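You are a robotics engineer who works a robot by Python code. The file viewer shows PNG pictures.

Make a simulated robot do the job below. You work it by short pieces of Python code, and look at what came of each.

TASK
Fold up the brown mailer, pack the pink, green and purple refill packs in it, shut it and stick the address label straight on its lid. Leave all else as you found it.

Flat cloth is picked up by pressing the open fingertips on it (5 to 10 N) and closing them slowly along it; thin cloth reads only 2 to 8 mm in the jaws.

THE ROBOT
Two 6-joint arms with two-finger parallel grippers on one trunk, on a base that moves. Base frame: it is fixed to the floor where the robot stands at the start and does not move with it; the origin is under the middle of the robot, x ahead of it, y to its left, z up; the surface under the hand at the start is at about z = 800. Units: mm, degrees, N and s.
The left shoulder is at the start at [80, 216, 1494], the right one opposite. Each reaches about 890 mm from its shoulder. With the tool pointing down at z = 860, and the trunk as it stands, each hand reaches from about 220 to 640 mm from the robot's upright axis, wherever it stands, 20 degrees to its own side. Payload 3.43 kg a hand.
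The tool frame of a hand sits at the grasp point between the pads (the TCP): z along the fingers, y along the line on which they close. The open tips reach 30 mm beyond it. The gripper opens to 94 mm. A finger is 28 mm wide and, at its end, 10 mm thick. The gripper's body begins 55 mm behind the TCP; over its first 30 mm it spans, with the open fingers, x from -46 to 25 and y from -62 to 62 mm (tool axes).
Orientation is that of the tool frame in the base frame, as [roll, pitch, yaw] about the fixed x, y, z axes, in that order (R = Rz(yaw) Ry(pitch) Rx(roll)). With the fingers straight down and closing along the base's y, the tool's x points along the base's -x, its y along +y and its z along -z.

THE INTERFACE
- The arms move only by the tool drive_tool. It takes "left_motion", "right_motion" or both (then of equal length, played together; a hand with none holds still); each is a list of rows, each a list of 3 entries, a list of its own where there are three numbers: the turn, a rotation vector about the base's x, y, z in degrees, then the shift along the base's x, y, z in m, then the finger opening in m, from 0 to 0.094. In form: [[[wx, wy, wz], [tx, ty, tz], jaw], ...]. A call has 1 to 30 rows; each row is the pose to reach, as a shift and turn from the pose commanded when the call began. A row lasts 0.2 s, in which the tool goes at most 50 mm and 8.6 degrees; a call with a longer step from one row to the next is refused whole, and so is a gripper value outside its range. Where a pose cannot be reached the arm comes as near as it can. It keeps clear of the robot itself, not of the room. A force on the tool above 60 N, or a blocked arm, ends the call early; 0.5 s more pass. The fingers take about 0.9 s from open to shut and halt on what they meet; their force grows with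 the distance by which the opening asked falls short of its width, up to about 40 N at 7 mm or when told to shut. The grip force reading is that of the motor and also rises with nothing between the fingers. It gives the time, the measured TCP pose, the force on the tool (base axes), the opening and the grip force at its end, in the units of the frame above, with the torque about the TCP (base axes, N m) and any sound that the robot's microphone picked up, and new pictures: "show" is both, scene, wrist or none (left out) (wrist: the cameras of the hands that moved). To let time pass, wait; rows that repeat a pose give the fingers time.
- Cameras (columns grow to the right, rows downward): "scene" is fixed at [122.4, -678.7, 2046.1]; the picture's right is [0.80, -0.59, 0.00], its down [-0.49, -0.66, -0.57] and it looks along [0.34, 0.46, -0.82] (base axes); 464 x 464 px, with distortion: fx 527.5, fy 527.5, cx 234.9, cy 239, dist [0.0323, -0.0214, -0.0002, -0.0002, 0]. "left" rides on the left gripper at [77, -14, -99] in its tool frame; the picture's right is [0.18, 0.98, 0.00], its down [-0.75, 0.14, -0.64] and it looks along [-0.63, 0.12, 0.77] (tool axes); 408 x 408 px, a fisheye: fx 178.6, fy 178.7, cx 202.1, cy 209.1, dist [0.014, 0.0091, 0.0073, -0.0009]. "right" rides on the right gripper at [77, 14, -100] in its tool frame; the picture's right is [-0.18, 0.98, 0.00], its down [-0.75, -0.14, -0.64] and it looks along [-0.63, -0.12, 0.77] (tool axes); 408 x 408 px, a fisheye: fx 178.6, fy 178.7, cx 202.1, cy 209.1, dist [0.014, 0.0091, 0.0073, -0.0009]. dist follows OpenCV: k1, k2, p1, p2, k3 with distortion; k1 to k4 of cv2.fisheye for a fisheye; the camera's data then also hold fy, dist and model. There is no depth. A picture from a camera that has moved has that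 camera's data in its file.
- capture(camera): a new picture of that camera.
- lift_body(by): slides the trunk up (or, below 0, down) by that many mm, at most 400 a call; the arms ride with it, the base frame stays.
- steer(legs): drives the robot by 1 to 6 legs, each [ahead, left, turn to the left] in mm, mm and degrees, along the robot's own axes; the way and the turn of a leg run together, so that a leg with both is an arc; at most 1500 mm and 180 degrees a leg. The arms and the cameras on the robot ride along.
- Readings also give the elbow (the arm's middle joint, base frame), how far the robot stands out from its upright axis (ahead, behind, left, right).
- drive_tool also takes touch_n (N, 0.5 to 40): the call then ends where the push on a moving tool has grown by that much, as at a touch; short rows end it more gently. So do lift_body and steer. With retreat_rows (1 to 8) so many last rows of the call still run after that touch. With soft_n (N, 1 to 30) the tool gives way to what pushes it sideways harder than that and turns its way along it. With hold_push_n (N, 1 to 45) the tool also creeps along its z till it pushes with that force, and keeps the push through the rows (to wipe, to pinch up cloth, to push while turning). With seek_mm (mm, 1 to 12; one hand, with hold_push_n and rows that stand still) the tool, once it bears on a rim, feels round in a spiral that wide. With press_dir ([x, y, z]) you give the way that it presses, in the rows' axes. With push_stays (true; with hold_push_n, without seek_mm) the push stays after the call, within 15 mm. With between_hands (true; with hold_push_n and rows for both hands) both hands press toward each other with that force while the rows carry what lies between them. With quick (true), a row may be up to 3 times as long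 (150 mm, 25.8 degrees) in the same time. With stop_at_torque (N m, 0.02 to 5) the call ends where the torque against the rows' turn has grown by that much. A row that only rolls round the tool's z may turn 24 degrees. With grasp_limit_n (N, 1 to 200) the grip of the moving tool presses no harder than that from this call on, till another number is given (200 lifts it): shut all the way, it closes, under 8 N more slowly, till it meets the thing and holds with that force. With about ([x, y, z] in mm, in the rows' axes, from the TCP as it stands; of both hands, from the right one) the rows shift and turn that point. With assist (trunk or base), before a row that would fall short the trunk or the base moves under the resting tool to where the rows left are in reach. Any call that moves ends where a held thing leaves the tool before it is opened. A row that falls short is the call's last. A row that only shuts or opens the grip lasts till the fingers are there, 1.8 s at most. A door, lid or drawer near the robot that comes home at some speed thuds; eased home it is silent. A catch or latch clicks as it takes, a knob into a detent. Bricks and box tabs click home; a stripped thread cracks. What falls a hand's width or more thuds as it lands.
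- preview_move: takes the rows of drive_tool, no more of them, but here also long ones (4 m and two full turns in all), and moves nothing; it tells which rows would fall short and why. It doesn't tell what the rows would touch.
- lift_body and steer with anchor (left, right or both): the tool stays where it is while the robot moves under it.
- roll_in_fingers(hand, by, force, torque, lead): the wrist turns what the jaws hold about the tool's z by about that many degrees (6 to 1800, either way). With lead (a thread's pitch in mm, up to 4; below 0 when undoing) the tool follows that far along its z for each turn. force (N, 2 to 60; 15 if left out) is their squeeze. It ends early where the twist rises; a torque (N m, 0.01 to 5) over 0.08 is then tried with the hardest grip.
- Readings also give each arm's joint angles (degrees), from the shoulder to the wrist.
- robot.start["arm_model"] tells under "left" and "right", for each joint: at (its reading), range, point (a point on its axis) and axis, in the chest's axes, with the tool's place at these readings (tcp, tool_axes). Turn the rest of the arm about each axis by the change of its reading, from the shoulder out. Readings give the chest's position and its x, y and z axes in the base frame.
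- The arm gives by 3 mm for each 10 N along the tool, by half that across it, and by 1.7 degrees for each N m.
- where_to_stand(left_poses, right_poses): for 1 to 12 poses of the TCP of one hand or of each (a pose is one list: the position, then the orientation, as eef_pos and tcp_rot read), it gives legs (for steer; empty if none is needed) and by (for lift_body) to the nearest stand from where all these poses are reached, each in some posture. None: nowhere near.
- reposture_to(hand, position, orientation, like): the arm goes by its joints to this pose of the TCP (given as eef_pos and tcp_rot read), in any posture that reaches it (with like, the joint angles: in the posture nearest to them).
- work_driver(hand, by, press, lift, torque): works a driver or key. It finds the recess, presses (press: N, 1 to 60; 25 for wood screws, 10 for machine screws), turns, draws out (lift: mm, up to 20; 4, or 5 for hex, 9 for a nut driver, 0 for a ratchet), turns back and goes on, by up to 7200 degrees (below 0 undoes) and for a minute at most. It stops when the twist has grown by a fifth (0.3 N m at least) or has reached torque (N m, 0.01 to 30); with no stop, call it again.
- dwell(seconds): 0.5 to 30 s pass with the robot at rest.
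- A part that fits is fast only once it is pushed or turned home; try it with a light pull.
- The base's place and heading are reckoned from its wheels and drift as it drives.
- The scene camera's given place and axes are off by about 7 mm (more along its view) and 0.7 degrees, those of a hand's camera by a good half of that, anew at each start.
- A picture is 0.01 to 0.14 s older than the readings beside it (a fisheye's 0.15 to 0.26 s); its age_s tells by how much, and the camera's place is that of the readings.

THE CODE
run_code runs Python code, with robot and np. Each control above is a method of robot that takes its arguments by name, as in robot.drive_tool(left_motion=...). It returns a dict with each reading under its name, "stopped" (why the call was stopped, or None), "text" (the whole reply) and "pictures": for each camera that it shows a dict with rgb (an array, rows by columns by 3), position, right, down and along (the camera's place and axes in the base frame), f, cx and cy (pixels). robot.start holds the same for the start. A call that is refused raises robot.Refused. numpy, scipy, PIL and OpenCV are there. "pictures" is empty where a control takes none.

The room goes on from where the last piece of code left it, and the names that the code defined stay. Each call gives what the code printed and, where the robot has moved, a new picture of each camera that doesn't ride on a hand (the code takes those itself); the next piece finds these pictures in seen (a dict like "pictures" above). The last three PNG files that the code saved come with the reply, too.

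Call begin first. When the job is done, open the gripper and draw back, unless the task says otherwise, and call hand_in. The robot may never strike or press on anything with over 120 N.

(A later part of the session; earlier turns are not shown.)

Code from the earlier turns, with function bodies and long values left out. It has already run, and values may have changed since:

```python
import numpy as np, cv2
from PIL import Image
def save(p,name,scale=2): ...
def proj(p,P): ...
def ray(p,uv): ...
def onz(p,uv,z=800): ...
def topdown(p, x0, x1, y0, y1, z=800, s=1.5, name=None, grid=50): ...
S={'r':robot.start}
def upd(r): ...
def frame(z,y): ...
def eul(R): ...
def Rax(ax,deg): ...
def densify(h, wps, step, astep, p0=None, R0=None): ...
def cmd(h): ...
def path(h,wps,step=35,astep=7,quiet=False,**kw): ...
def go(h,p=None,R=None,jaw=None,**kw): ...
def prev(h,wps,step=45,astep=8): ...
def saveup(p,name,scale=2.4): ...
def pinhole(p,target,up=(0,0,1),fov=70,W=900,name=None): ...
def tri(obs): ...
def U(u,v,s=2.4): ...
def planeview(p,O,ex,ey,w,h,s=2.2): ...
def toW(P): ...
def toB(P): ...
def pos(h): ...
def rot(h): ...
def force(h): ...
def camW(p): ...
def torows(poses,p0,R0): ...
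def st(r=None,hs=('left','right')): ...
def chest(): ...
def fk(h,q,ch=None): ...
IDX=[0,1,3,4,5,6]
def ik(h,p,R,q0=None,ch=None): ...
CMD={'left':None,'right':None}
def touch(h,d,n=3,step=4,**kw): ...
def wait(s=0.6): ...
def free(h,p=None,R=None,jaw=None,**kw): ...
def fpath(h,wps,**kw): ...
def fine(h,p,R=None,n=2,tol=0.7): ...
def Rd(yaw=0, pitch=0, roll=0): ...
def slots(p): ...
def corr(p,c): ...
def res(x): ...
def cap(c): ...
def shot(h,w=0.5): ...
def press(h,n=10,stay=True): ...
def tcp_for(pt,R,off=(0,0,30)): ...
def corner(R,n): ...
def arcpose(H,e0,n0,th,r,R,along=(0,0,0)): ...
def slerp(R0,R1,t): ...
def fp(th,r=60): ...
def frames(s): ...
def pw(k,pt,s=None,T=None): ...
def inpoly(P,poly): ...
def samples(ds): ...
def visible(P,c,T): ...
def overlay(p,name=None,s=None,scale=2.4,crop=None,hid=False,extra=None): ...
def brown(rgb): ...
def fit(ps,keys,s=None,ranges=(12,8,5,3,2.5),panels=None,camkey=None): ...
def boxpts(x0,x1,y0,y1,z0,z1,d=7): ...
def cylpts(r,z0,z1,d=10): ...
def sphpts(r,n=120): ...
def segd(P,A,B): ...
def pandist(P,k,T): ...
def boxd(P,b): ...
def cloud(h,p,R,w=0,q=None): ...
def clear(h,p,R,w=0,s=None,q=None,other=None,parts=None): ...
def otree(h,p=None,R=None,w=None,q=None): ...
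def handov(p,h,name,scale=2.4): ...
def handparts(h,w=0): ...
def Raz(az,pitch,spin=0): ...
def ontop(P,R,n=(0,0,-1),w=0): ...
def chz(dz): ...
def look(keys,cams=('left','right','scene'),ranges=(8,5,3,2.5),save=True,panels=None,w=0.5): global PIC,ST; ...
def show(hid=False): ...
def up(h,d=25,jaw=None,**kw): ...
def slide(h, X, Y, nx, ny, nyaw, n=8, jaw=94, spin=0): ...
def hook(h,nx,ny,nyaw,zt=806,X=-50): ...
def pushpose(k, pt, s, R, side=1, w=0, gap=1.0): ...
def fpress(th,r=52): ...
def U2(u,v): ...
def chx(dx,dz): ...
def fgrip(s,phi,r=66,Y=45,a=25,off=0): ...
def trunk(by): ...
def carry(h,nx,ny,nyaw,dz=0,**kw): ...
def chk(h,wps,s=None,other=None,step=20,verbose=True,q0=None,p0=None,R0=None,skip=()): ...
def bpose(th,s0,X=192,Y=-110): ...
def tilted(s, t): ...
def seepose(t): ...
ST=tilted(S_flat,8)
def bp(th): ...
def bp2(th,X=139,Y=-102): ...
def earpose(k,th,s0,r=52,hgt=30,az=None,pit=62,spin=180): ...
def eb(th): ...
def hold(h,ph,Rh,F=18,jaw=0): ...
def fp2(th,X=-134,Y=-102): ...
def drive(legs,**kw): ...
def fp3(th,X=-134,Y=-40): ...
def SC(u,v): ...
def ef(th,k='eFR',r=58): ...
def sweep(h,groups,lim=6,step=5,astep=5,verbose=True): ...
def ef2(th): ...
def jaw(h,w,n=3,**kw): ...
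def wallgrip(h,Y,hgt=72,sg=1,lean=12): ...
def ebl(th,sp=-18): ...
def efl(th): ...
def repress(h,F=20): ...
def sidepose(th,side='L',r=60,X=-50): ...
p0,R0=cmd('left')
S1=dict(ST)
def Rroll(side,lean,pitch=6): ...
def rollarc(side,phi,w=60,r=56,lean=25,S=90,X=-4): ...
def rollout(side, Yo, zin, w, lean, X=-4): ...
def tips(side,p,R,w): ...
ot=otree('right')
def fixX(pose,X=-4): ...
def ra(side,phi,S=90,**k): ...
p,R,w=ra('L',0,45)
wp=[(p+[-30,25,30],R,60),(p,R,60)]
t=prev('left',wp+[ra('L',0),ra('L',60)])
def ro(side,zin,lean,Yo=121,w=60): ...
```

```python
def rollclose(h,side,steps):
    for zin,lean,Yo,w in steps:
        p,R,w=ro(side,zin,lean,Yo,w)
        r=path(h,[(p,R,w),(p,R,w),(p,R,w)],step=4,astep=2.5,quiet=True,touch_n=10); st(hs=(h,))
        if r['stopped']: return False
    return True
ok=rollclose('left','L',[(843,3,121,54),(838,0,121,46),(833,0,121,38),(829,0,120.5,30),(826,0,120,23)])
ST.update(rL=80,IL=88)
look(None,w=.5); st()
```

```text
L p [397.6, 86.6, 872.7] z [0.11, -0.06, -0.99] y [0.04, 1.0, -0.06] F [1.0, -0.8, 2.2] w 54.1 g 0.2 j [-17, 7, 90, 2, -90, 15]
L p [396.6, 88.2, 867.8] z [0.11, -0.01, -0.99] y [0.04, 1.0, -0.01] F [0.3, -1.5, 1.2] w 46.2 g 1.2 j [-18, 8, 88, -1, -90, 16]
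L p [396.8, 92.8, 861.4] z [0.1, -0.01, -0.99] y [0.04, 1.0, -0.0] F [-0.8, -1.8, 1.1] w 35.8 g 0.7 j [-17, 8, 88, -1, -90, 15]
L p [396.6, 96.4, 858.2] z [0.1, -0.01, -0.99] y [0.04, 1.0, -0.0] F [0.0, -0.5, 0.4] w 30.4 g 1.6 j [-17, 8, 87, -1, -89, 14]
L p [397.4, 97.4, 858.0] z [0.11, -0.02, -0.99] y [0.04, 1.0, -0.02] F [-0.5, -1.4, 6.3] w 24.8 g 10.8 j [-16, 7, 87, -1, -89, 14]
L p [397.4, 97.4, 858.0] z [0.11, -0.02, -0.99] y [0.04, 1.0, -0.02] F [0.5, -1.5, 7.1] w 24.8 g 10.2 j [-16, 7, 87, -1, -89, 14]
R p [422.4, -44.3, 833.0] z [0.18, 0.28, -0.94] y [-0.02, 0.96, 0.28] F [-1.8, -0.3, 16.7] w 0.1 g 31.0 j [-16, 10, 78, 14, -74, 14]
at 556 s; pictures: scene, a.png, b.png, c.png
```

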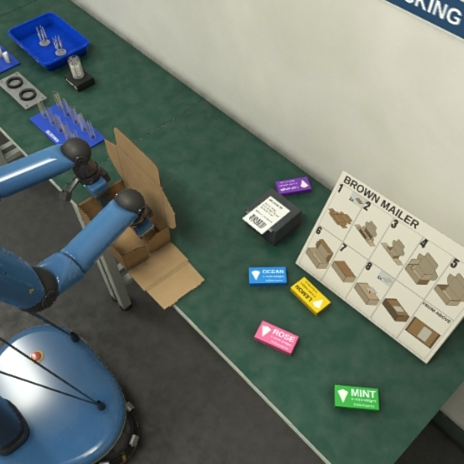

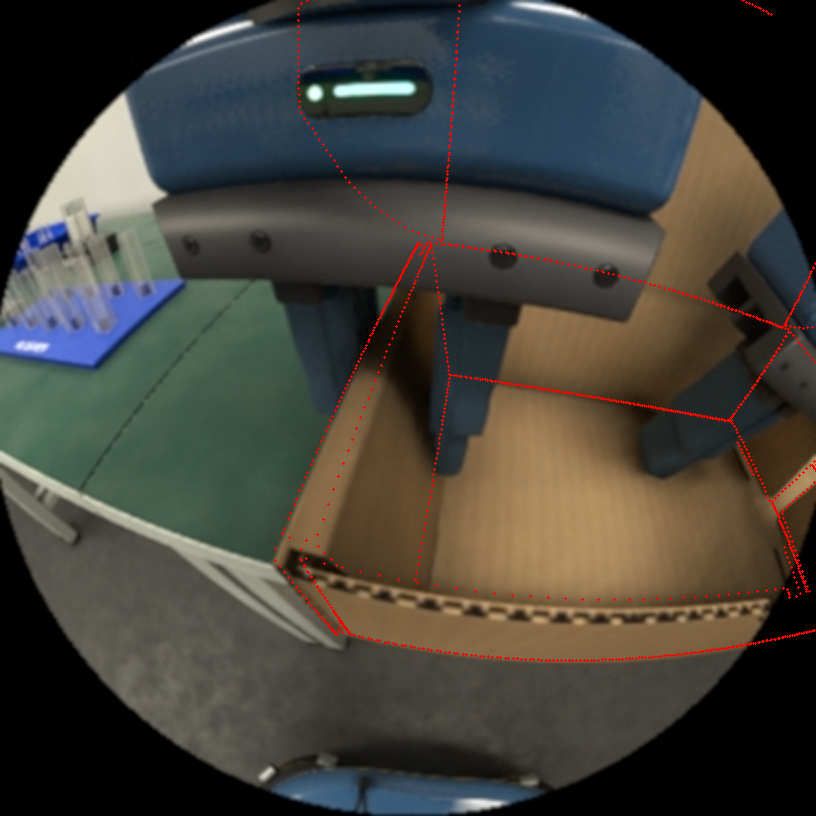

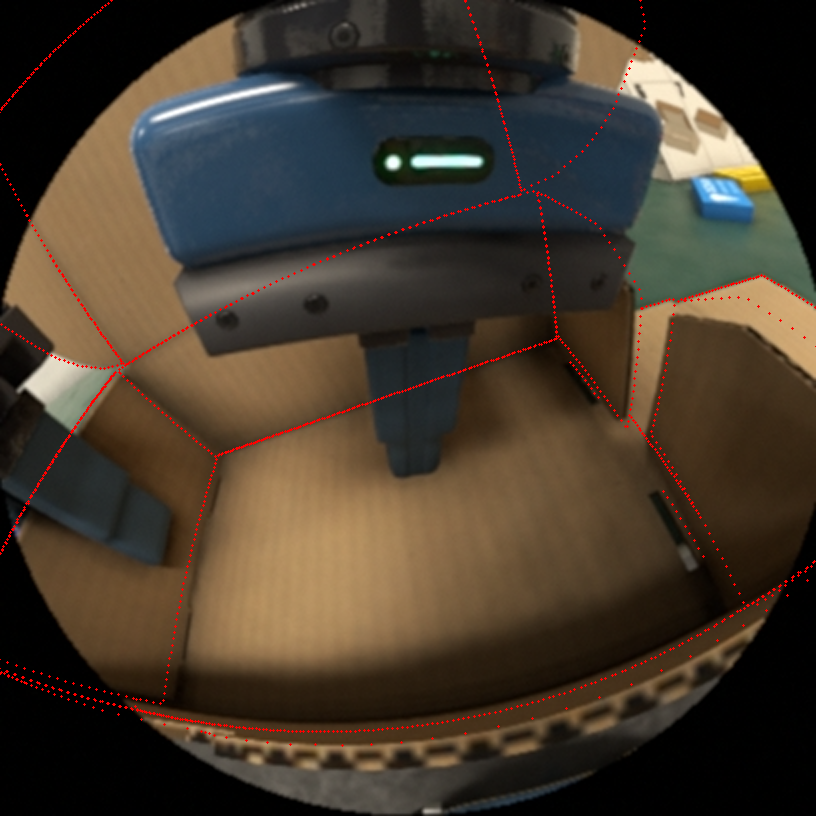

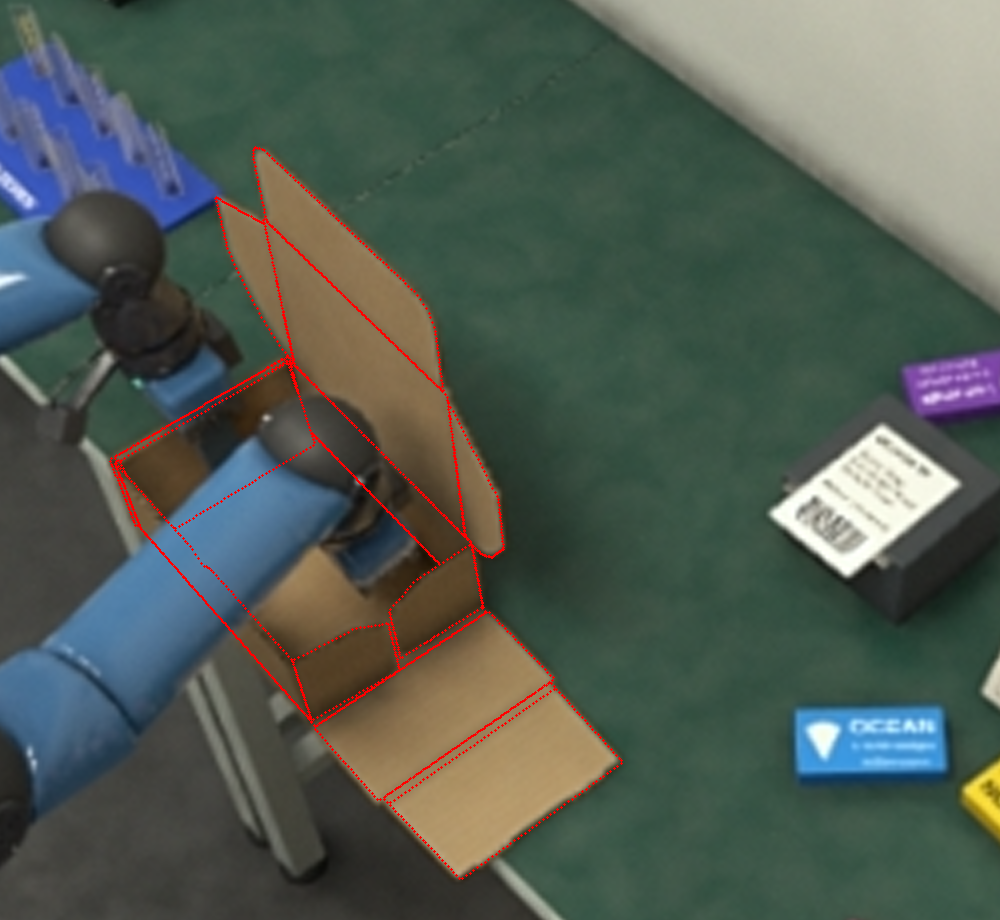

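```python
for zin,Yo,w in ((828.5,119.5,18),(828.5,119.5,12)):
    p,R,w=ro('L',zin,0,Yo,w); p,_,_=ro('L',zin,0,Yo,max(w,14))
    r=path('left',[(p,R,w)]*4,step=4,quiet=True); st()
look(None,w=.5); st()
```

```text
L p [398.4, 99.4, 859.1] z [0.11, -0.03, -0.99] y [0.04, 1.0, -0.02] F [1.5, -3.0, 4.9] w 20.4 g 13.9 j [-16, 7, 88, 0, -89, 14]
R p [422.4, -44.4, 833.0] z [0.18, 0.28, -0.94] y [-0.02, 0.96, 0.28] F [-2.2, -0.2, 16.7] w 0.1 g 30.6 j [-16, 10, 78, 14, -74, 14]
L p [397.7, 101.3, 860.0] z [0.11, -0.02, -0.99] y [0.04, 1.0, -0.02] F [-0.8, -3.2, 5.6] w 16.1 g 22.1 j [-16, 7, 88, 0, -89, 14]
R p [422.4, -44.5, 833.0] z [0.18, 0.28, -0.94] y [-0.02, 0.96, 0.28] F [-2.6, 0.0, 17.2] w 0.1 g 30.9 j [-16, 10, 78, 14, -74, 14]
L p [397.7, 101.3, 860.0] z [0.11, -0.02, -0.99] y [0.04, 1.0, -0.02] F [0.2, -3.8, 4.4] w 16.1 g 21.8 j [-16, 7, 88, 0, -89, 14]
R p [422.4, -44.5, 833.0] z [0.18, 0.28, -0.94] y [-0.02, 0.96, 0.28] F [-0.7, 0.4, 16.5] w 0.1 g 31.2 j [-16, 10, 78, 14, -74, 14]
at 559 s; pictures: scene, a.png, b.png, c.png
```

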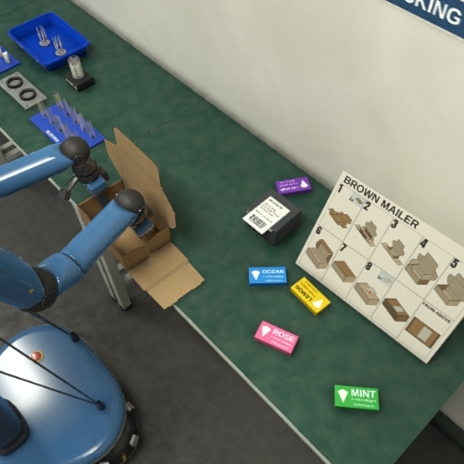

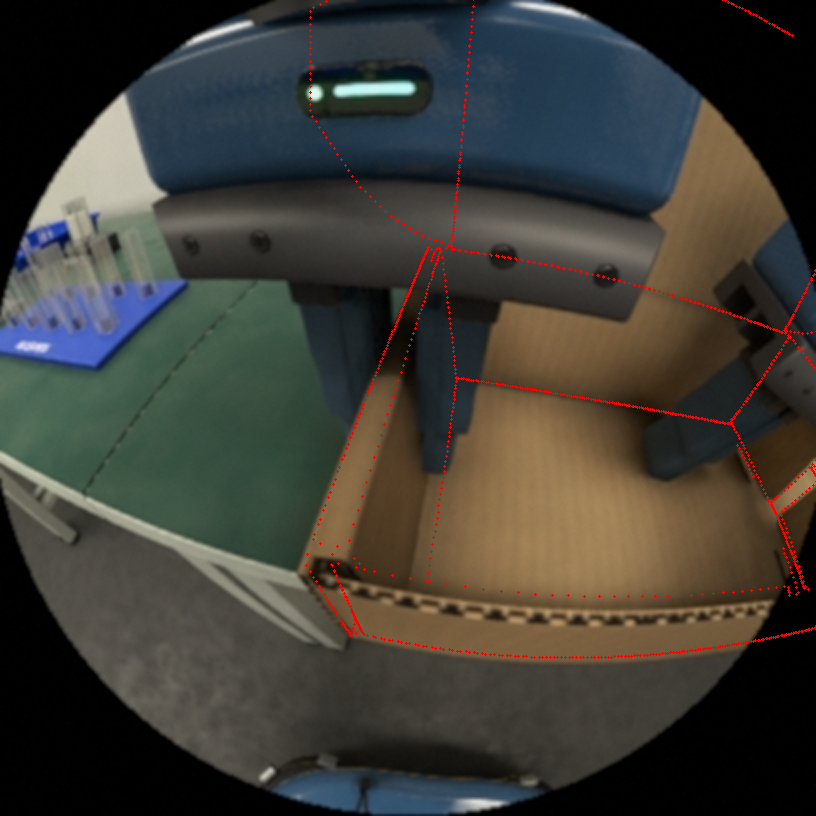

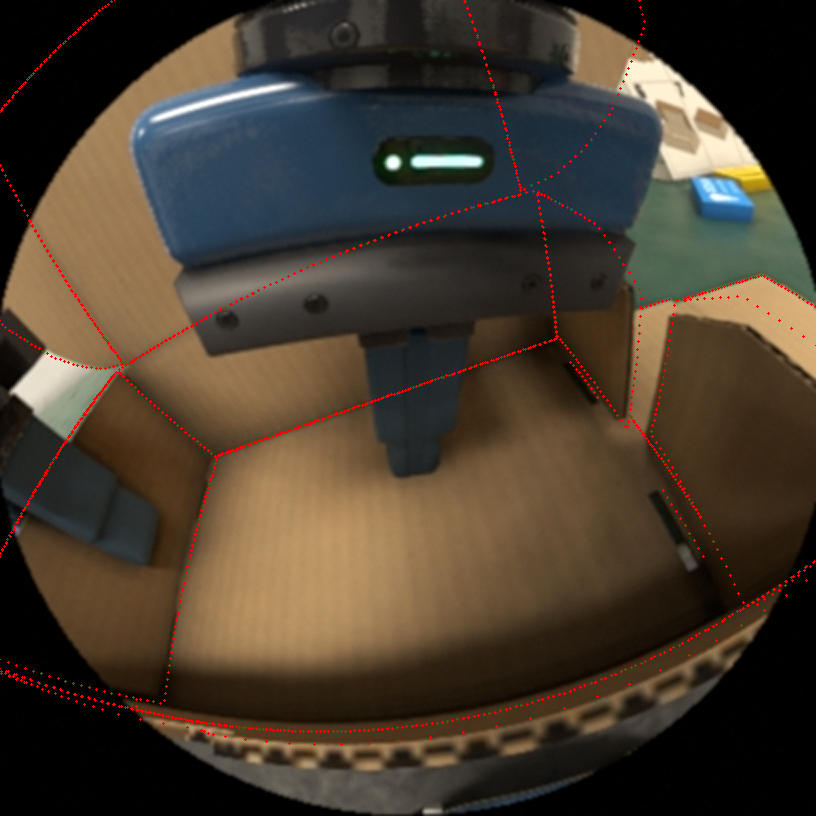

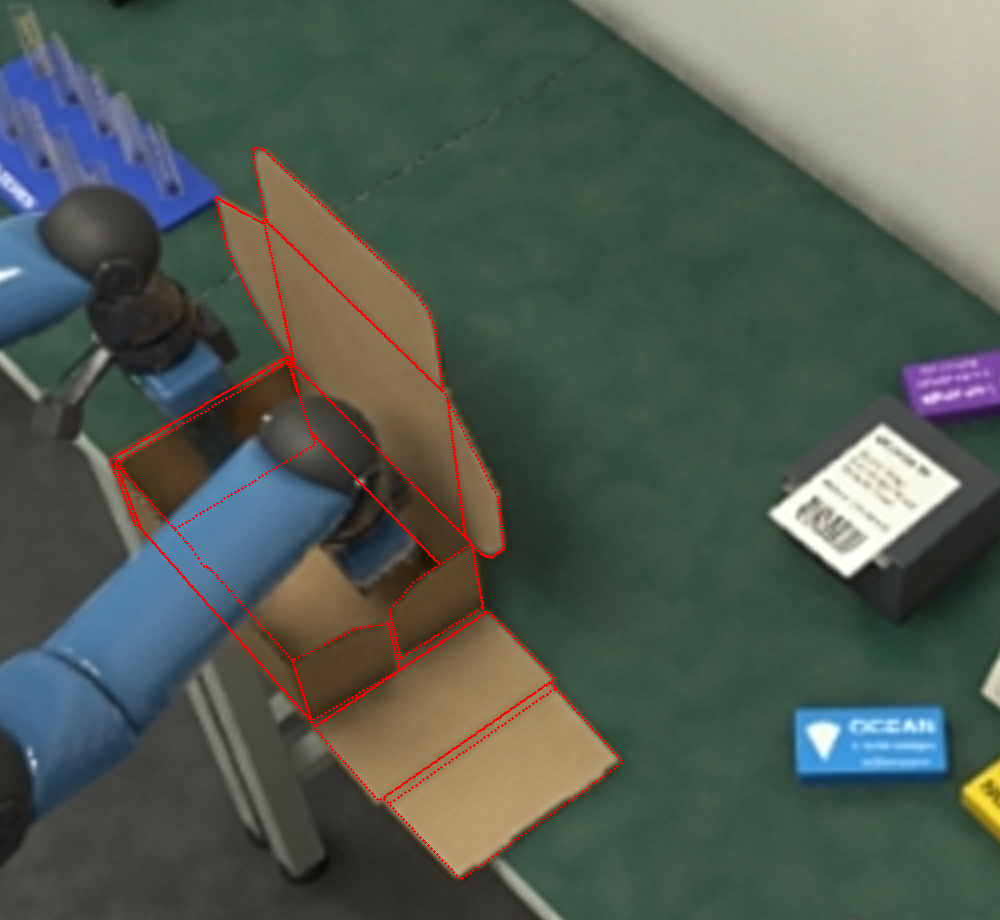

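```python
p,R,_=ro('L',829.5,0,119.5,12)
r=path('left',[(p,R,0)]*5,step=4,quiet=True); st(); print(r['text'][-400:])
look(None,w=.5); st()
```

```text
L p [398.0, 103.0, 860.2] z [0.11, -0.02, -0.99] y [0.04, 1.0, -0.02] F [-0.3, -3.6, 2.4] w 14.2 g 39.7 j [-15, 7, 88, 0, -89, 13]
R p [422.4, -44.5, 833.0] z [0.18, 0.28, -0.94] y [-0.02, 0.96, 0.28] F [-1.4, -0.3, 17.0] w 0.1 g 31.2 j [-16, 10, 78, 14, -74, 14]
s: [-15.9, 9.5, 0.0, 78.2, 13.6, -73.5, 14.1]
right_elbow: [97.6, 19.0, 1076.3]
left joints allow a turn about the tool's z of: [180.0, -150.0]
trunk travel left (down, up): [-759.0, 81.0]
robot x, y, heading: [-97.8, 190.6, 7.1]
stands out: [546.0, 382.0, 341.0, 341.0]
chest position: [-99.6, 186.1, 1428.8]
chest axes: [[0.9919, 0.1271, 0.0018], [-0.1271, 0.9919, 0.0004], [-0.0017, -0.0006, 1.0]]
L p [398.0, 103.1, 860.2] z [0.11, -0.02, -0.99] y [0.04, 1.0, -0.02] F [-0.0, -3.5, 2.0] w 14.1 g 40.5 j [-15, 7, 88, 0, -89, 13]
R p [422.4, -44.5, 833.0] z [0.18, 0.28, -0.94] y [-0.02, 0.96, 0.28] F [-1.5, -0.1, 17.3] w 0.1 g 31.0 j [-16, 10, 78, 14, -74, 14]
at 561 s; pictures: scene, a.png, b.png, c.png
```

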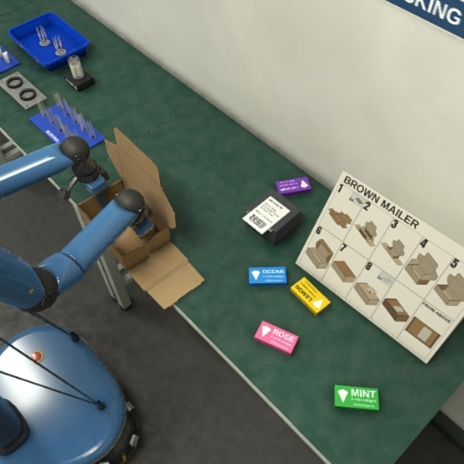

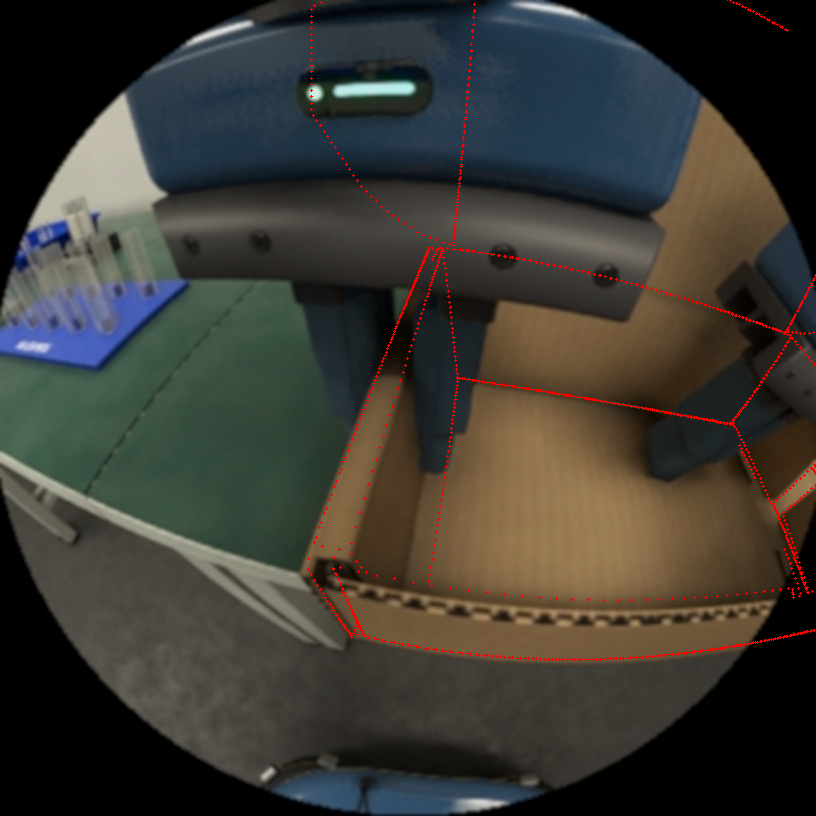

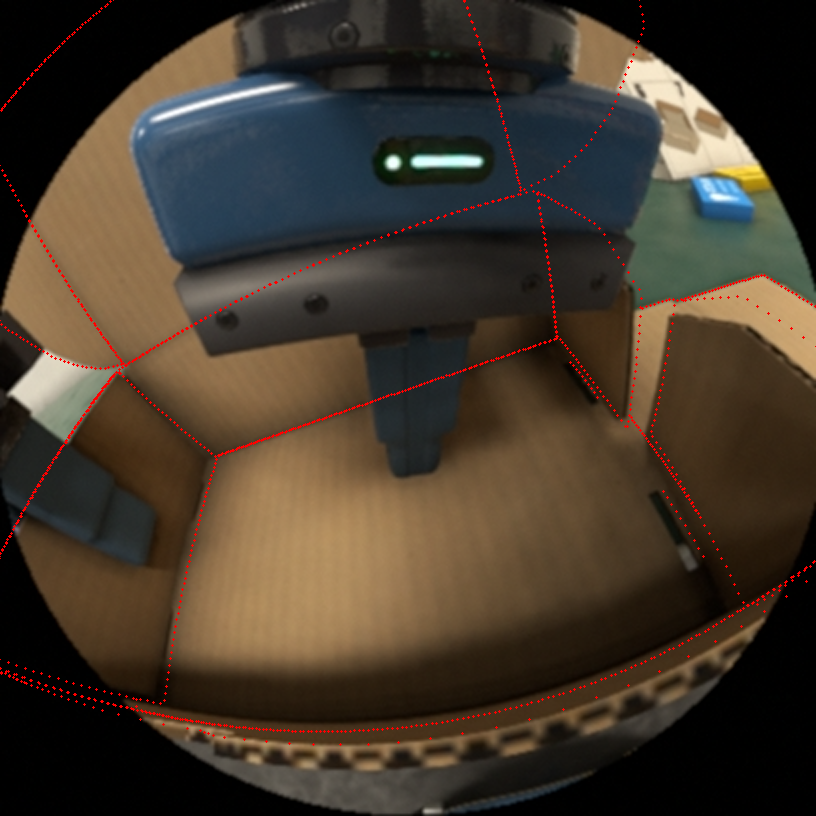

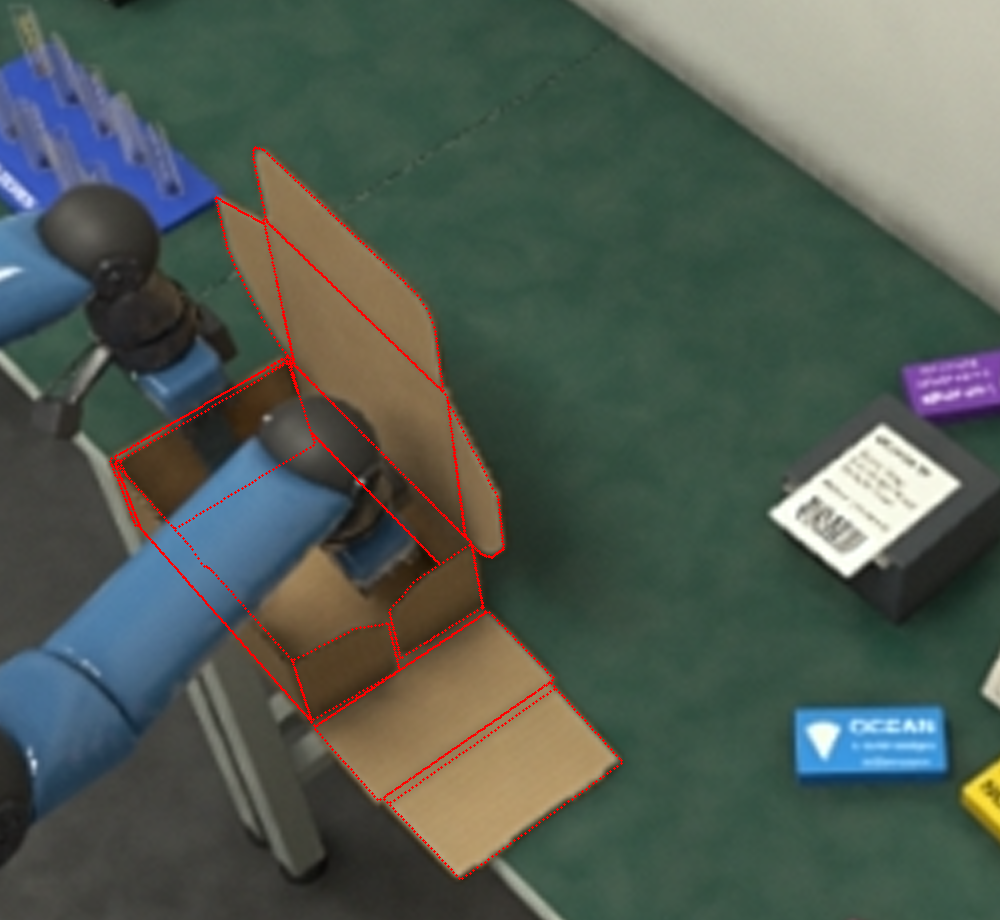

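```python
def snd(r):
    t=[l for l in r['text'].split('\n') if any(k in l.lower() for k in ('sound','click','heard','thud','crack'))]
    if t: print('SOUND',t)
_upd=upd
def upd(r):
    S['r']=r; snd(r); return r
def footview(side,cams,name='a.png',z=802):
    sg=1 if side=='L' else -1; ims=[]
    for p in cams:
        T=frames(ST)['base']; s=6
        X,Y=np.meshgrid(85-np.arange(170*s)/s,(130-np.arange(60*s)/s) if sg>0 else (-70-np.arange(60*s)/s),indexing='ij')
        P=np.stack([X.ravel(),Y.ravel(),np.full(X.size,z-801)],1)@T[:3,:3].T+T[:3,3]
        uv=proj(p,P).astype(np.float32); im=cv2.remap(p['rgb'],uv[:,0].reshape(X.shape),uv[:,1].reshape(X.shape),cv2.INTER_CUBIC)
        im=np.clip(im.astype(float)*1.7,0,255).astype(np.uint8)
        for y in (90,100,109,116):
            c=int(((130-y) if sg>0 else (y-70))*s)
            for r0 in range(0,im.shape[0],60): cv2.line(im,(c,r0),(c,r0+6),(255,0,0),1)
            cv2.putText(im,str(y),(c-12,20),0,0.45,(255,255,0),1)
        ims.append(im)
    Image.fromarray(np.hstack(ims)).save(name)
pa=dict(PIC)
jaw('left',40,3); st()
look(None,w=.7)
footview('L',[pa['right'],PIC['right'],PIC['left']],'c.png')
```

```text
L p [397.9, 103.5, 859.7] z [0.11, -0.03, -0.99] y [0.04, 1.0, -0.02] F [-0.6, -0.6, -0.2] w 39.9 g 0.7 j [-15, 7, 88, 0, -89, 13]
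R p [422.4, -44.4, 833.0] z [0.18, 0.28, -0.94] y [-0.02, 0.96, 0.28] F [-2.6, -0.4, 16.0] w 0.1 g 31.1 j [-16, 10, 78, 14, -74, 14]
at 563 s; pictures: scene, a.png, b.png, c.png
```

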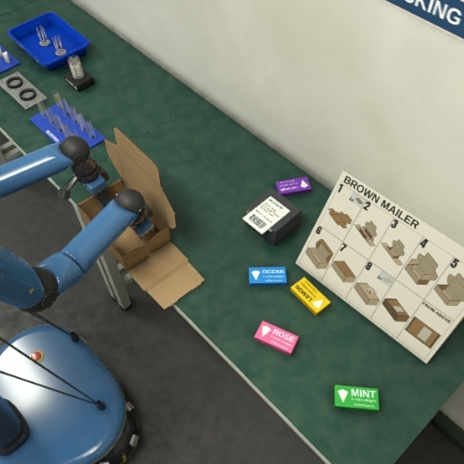

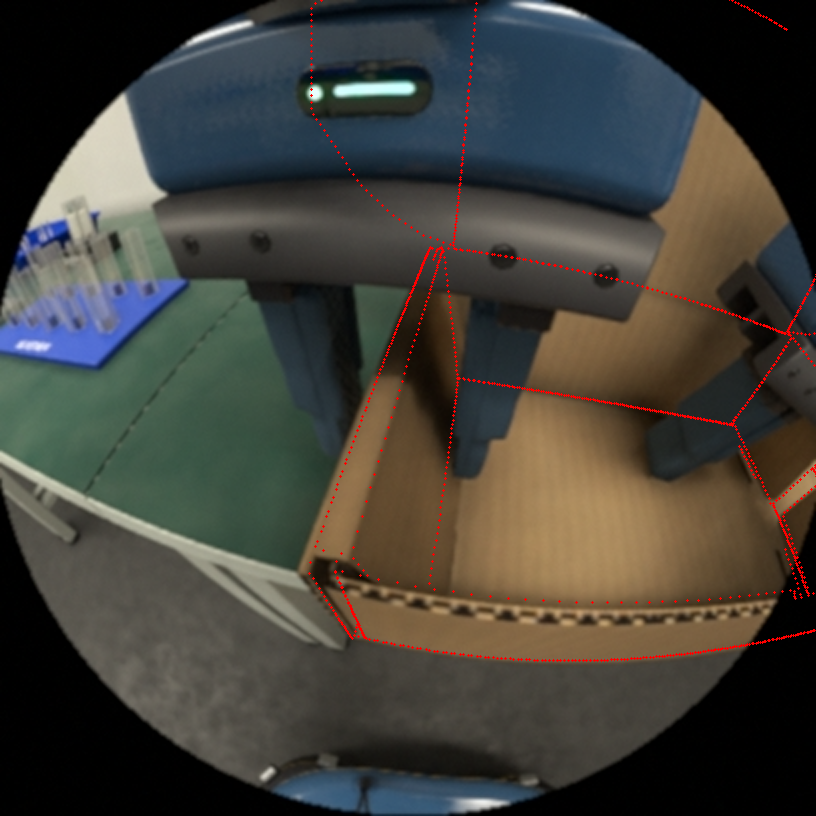

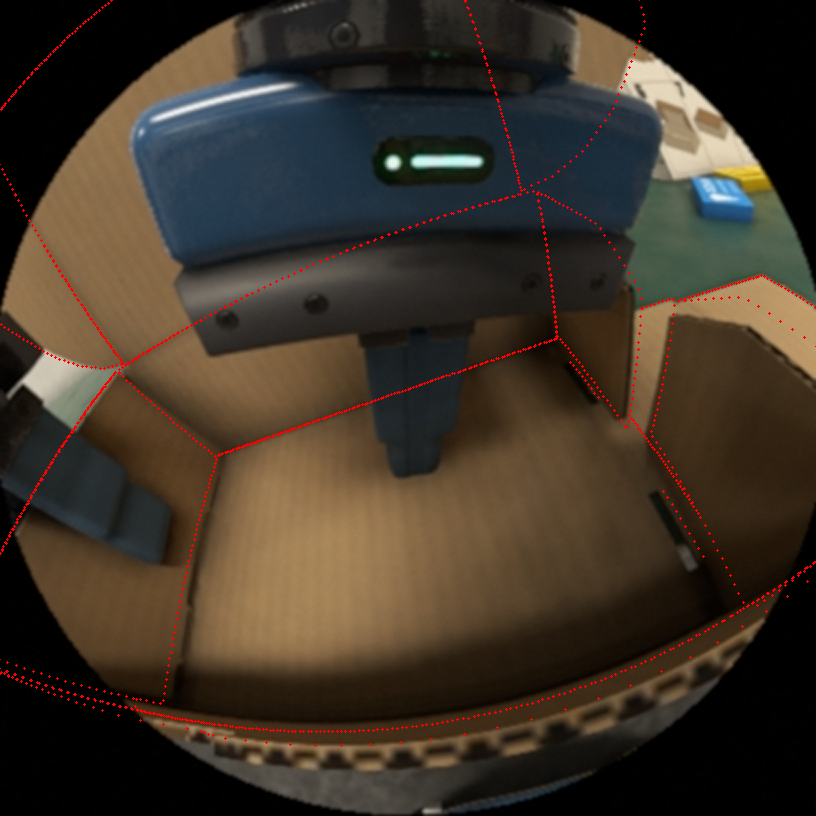

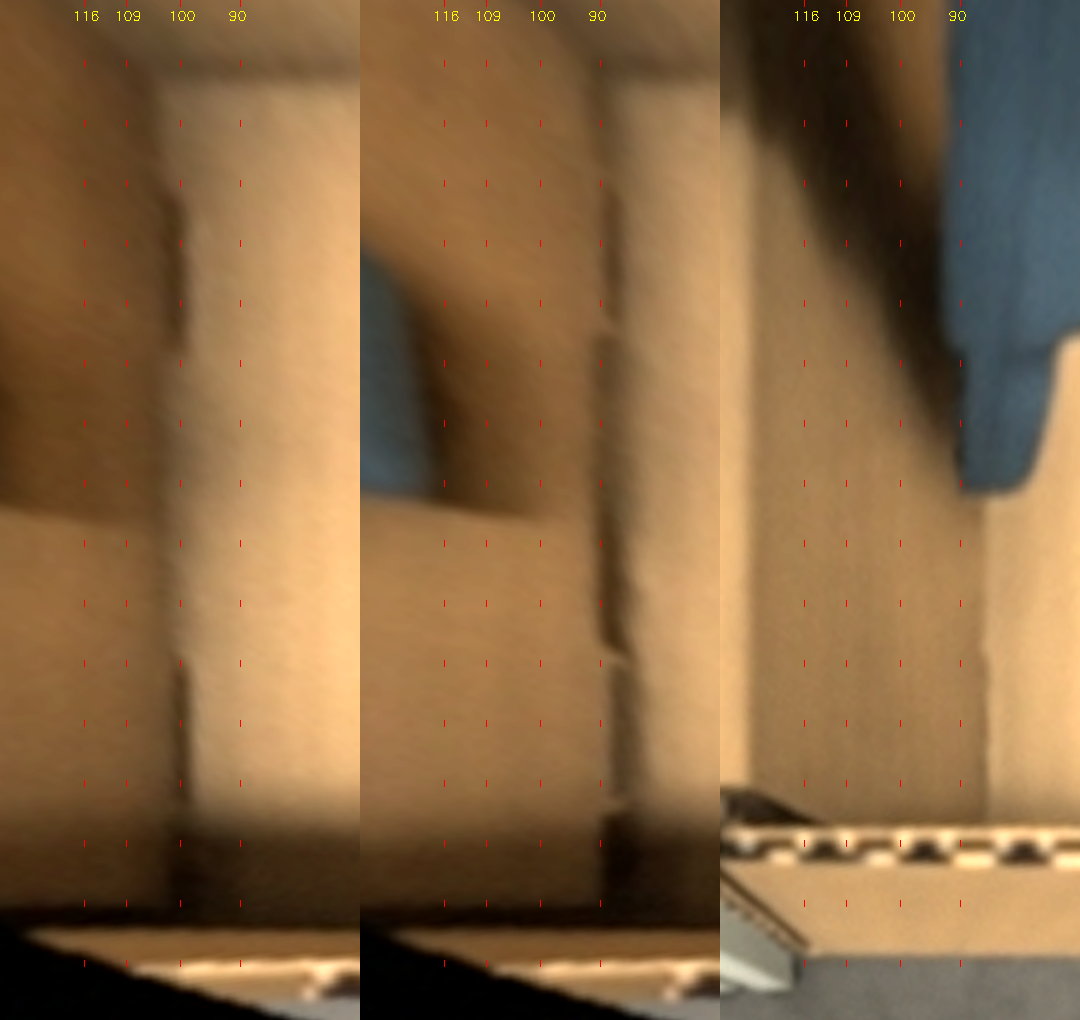

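```python
def footpose(side,w,lean=-9,Yo=119.5,zin=811):
    sg=1 if side=='L' else -1; R=Rroll(side,lean,4)
    d=(879-zin)/np.cos(np.radians(lean))
    P=pw('base',(-4,sg*Yo),S1)-R@[0,sg*w/2,30-d]; P[2]=zin-(R@[0,-sg*w/2,30])[2]
    return fixX((P,R,w))
S1=dict(ST)
ot=otree('right')
for w in (46,34,24):
    p,R,_=footpose('L',w); print(w,tips('L',p,R,w),clear('left',p,R,w,other=ot,parts=('body','cam')))
p,R,w=footpose('L',48)
CMD['left']=None
path('left',[(p+[0,0,14],R,48),(p,R,48)],step=4,astep=2,touch_n=8)
for w in (40,34,29,24):
    p,R,_=footpose('L',w); r=path('left',[(p,R,w)]*4,step=4,quiet=True); st(); print(tips('L',pos('left'),rot('left'),S['r']['left_width']))
look(None,w=.7)
footview('L',[PIC['right'],PIC['left']],'c.png')
```

```text
46 [[85.0, 809.0], [130.0, 816.0]] {'body': ('rL', 17), 'cam': ('F', 38)}
34 [[97.0, 809.0], [130.0, 814.0]] {'body': ('rL', 15), 'cam': ('F', 37)}
24 [[107.0, 809.0], [130.0, 812.0]] {'body': ('rL', 13), 'cam': ('F', 36)}
L p [393.4, 93.1, 844.0] z [0.08, 0.17, -0.98] y [0.04, 0.98, 0.18] F [-0.6, 0.4, 0.4] w 47.9 g 0.4 j [-22, 10, 80, -11, -90, 19]
L p [392.9, 98.4, 843.3] z [0.08, 0.17, -0.98] y [0.04, 0.98, 0.18] F [0.2, 0.3, -0.4] w 39.8 g 0.9 j [-22, 10, 81, -11, -90, 19]
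R p [422.5, -44.4, 833.0] z [0.18, 0.28, -0.94] y [-0.02, 0.96, 0.28] F [-1.9, -0.8, 17.7] w 0.1 g 30.7 j [-16, 10, 78, 14, -74, 14]
[[93.0, 808.0], [132.0, 815.0]]
L p [393.8, 100.5, 842.6] z [0.08, 0.17, -0.98] y [0.04, 0.98, 0.17] F [-1.3, 0.4, 0.4] w 34.2 g 1.4 j [-21, 10, 81, -11, -90, 18]
R p [422.5, -44.4, 833.0] z [0.17, 0.28, -0.94] y [-0.02, 0.96, 0.28] F [-2.1, -0.6, 16.8] w 0.1 g 31.4 j [-16, 10, 78, 14, -74, 14]
[[98.0, 808.0], [132.0, 814.0]]
L p [394.4, 102.4, 841.8] z [0.08, 0.17, -0.98] y [0.04, 0.98, 0.17] F [0.6, -1.1, -0.3] w 30.7 g 2.7 j [-21, 10, 81, -10, -90, 18]
R p [423.2, -44.5, 833.9] z [0.17, 0.29, -0.94] y [-0.02, 0.96, 0.29] F [-1.6, -0.6, 4.6] w 0.1 g 31.2 j [-16, 10, 79, 14, -74, 14]
  stopped: stopped in row 4 (left hand): the held thing left the tool; the commanded pose is now the measured one | stopped in row 4 (left hand): the held thing left the tool; the commanded pose is now the measured one
[[102.0, 807.0], [132.0, 813.0]]
L p [394.7, 103.4, 842.7] z [0.07, 0.14, -0.99] y [0.04, 0.99, 0.15] F [0.0, 0.2, -0.1] w 26.5 g 2.6 j [-20, 9, 82, -9, -90, 17]
R p [423.8, -46.2, 836.1] z [0.17, 0.28, -0.94] y [-0.02, 0.96, 0.28] F [-1.4, 0.3, 3.8] w 0.1 g 31.3 j [-16, 10, 79, 14, -74, 14]
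  stopped: stopped in row 2 (left hand): the held thing left the tool; the commanded pose is now the measured one | stopped in row 2 (left hand): the held thing left the tool; the commanded pose is now the measured one
[[104.0, 809.0], [130.0, 813.0]]
at 571 s; pictures: scene, a.png, b.png, c.png
```

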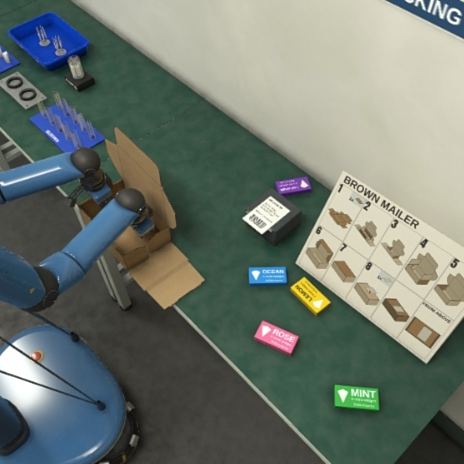

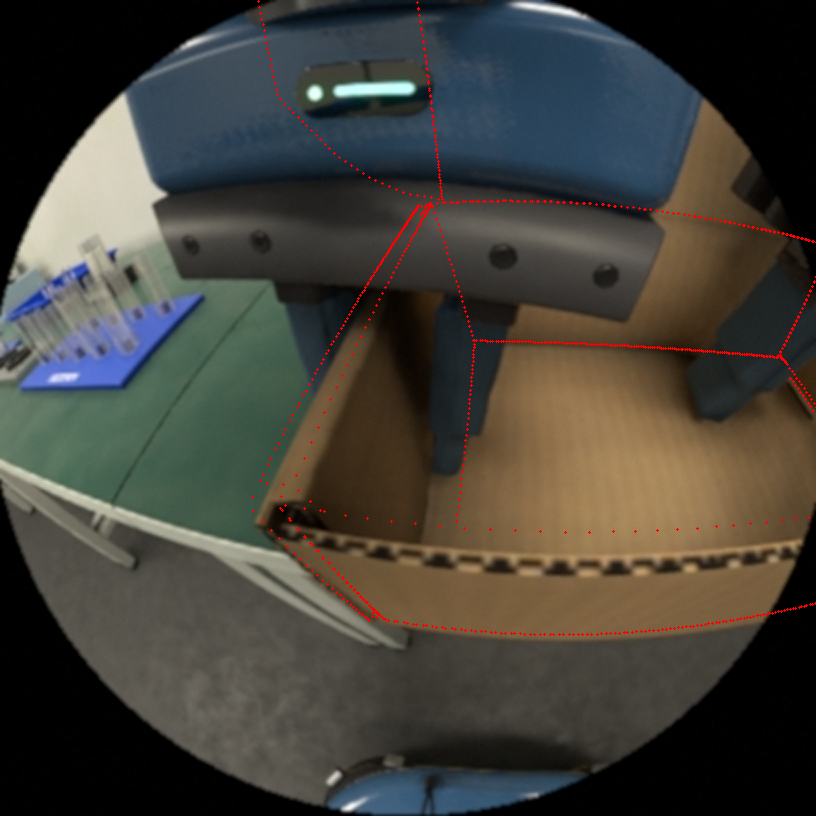

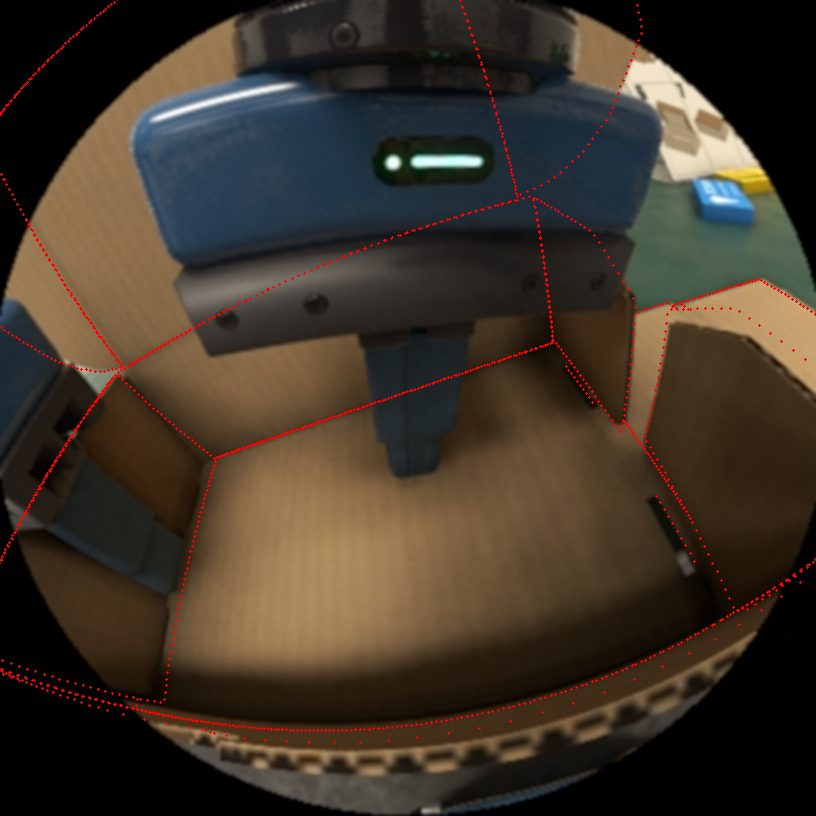

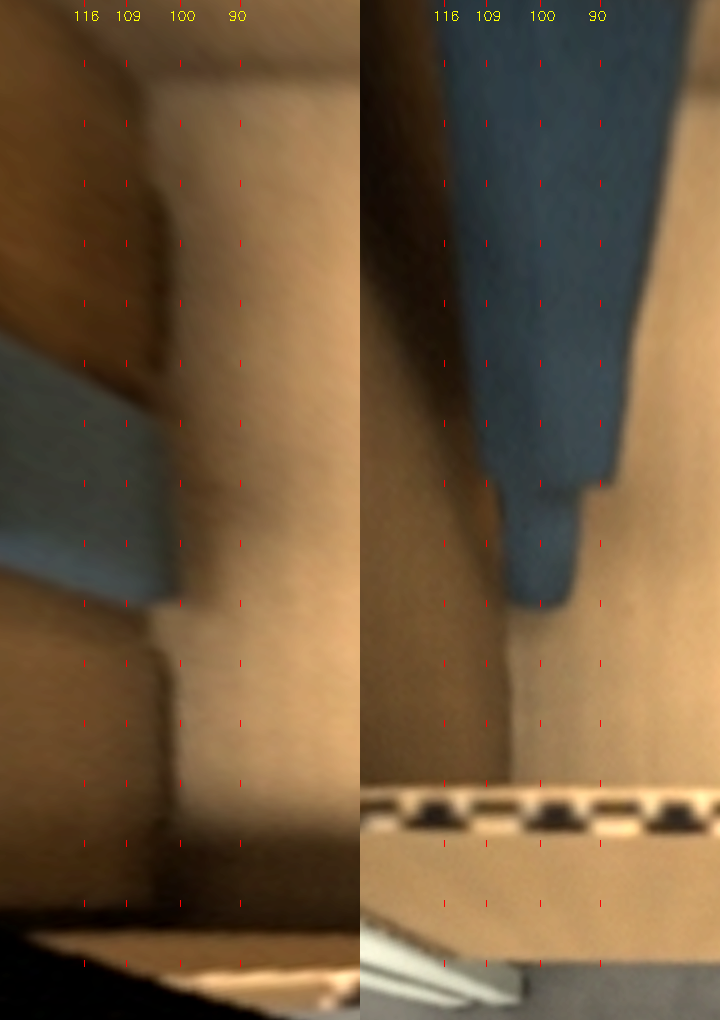

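```python
repress('right',20)
for w in (22,18):
    p,R,_=footpose('L',w+2); CMD['left']=None if w==22 else CMD['left']; r=path('left',[(p,R,w)]*4,step=4,quiet=True); st(); print(tips('L',pos('left'),rot('left'),S['r']['left_width']))
    if any(k in r['text'].lower() for k in ('click','sound')): break
look(None,w=.7)
footview('L',[PIC['right'],PIC['left']],'c.png')
```

```text
R p [423.2, -45.5, 834.0] z [0.17, 0.28, -0.94] y [-0.02, 0.96, 0.28] F [-2.4, -1.2, 18.1] w 0.1 g 30.7 j [-16, 10, 78, 14, -74, 14]
L p [394.4, 104.3, 843.0] z [0.08, 0.15, -0.99] y [0.04, 0.99, 0.15] F [-0.8, 1.6, 1.6] w 23.0 g 3.1 j [-20, 9, 81, -10, -90, 18]
R p [423.2, -45.5, 834.0] z [0.17, 0.28, -0.94] y [-0.02, 0.96, 0.28] F [-3.2, -1.0, 17.7] w 0.1 g 31.4 j [-16, 10, 78, 14, -74, 14]
[[107.0, 809.0], [130.0, 813.0]]
L p [393.8, 105.2, 842.4] z [0.07, 0.14, -0.99] y [0.04, 0.99, 0.14] F [-1.2, -1.9, 0.1] w 19.6 g 9.4 j [-20, 9, 82, -9, -90, 17]
R p [423.2, -45.5, 834.0] z [0.17, 0.28, -0.94] y [-0.02, 0.96, 0.28] F [-2.7, -0.6, 18.1] w 0.1 g 31.0 j [-16, 10, 78, 14, -74, 14]
[[109.0, 809.0], [128.0, 812.0]]
at 579 s; pictures: scene, a.png, b.png, c.png
```

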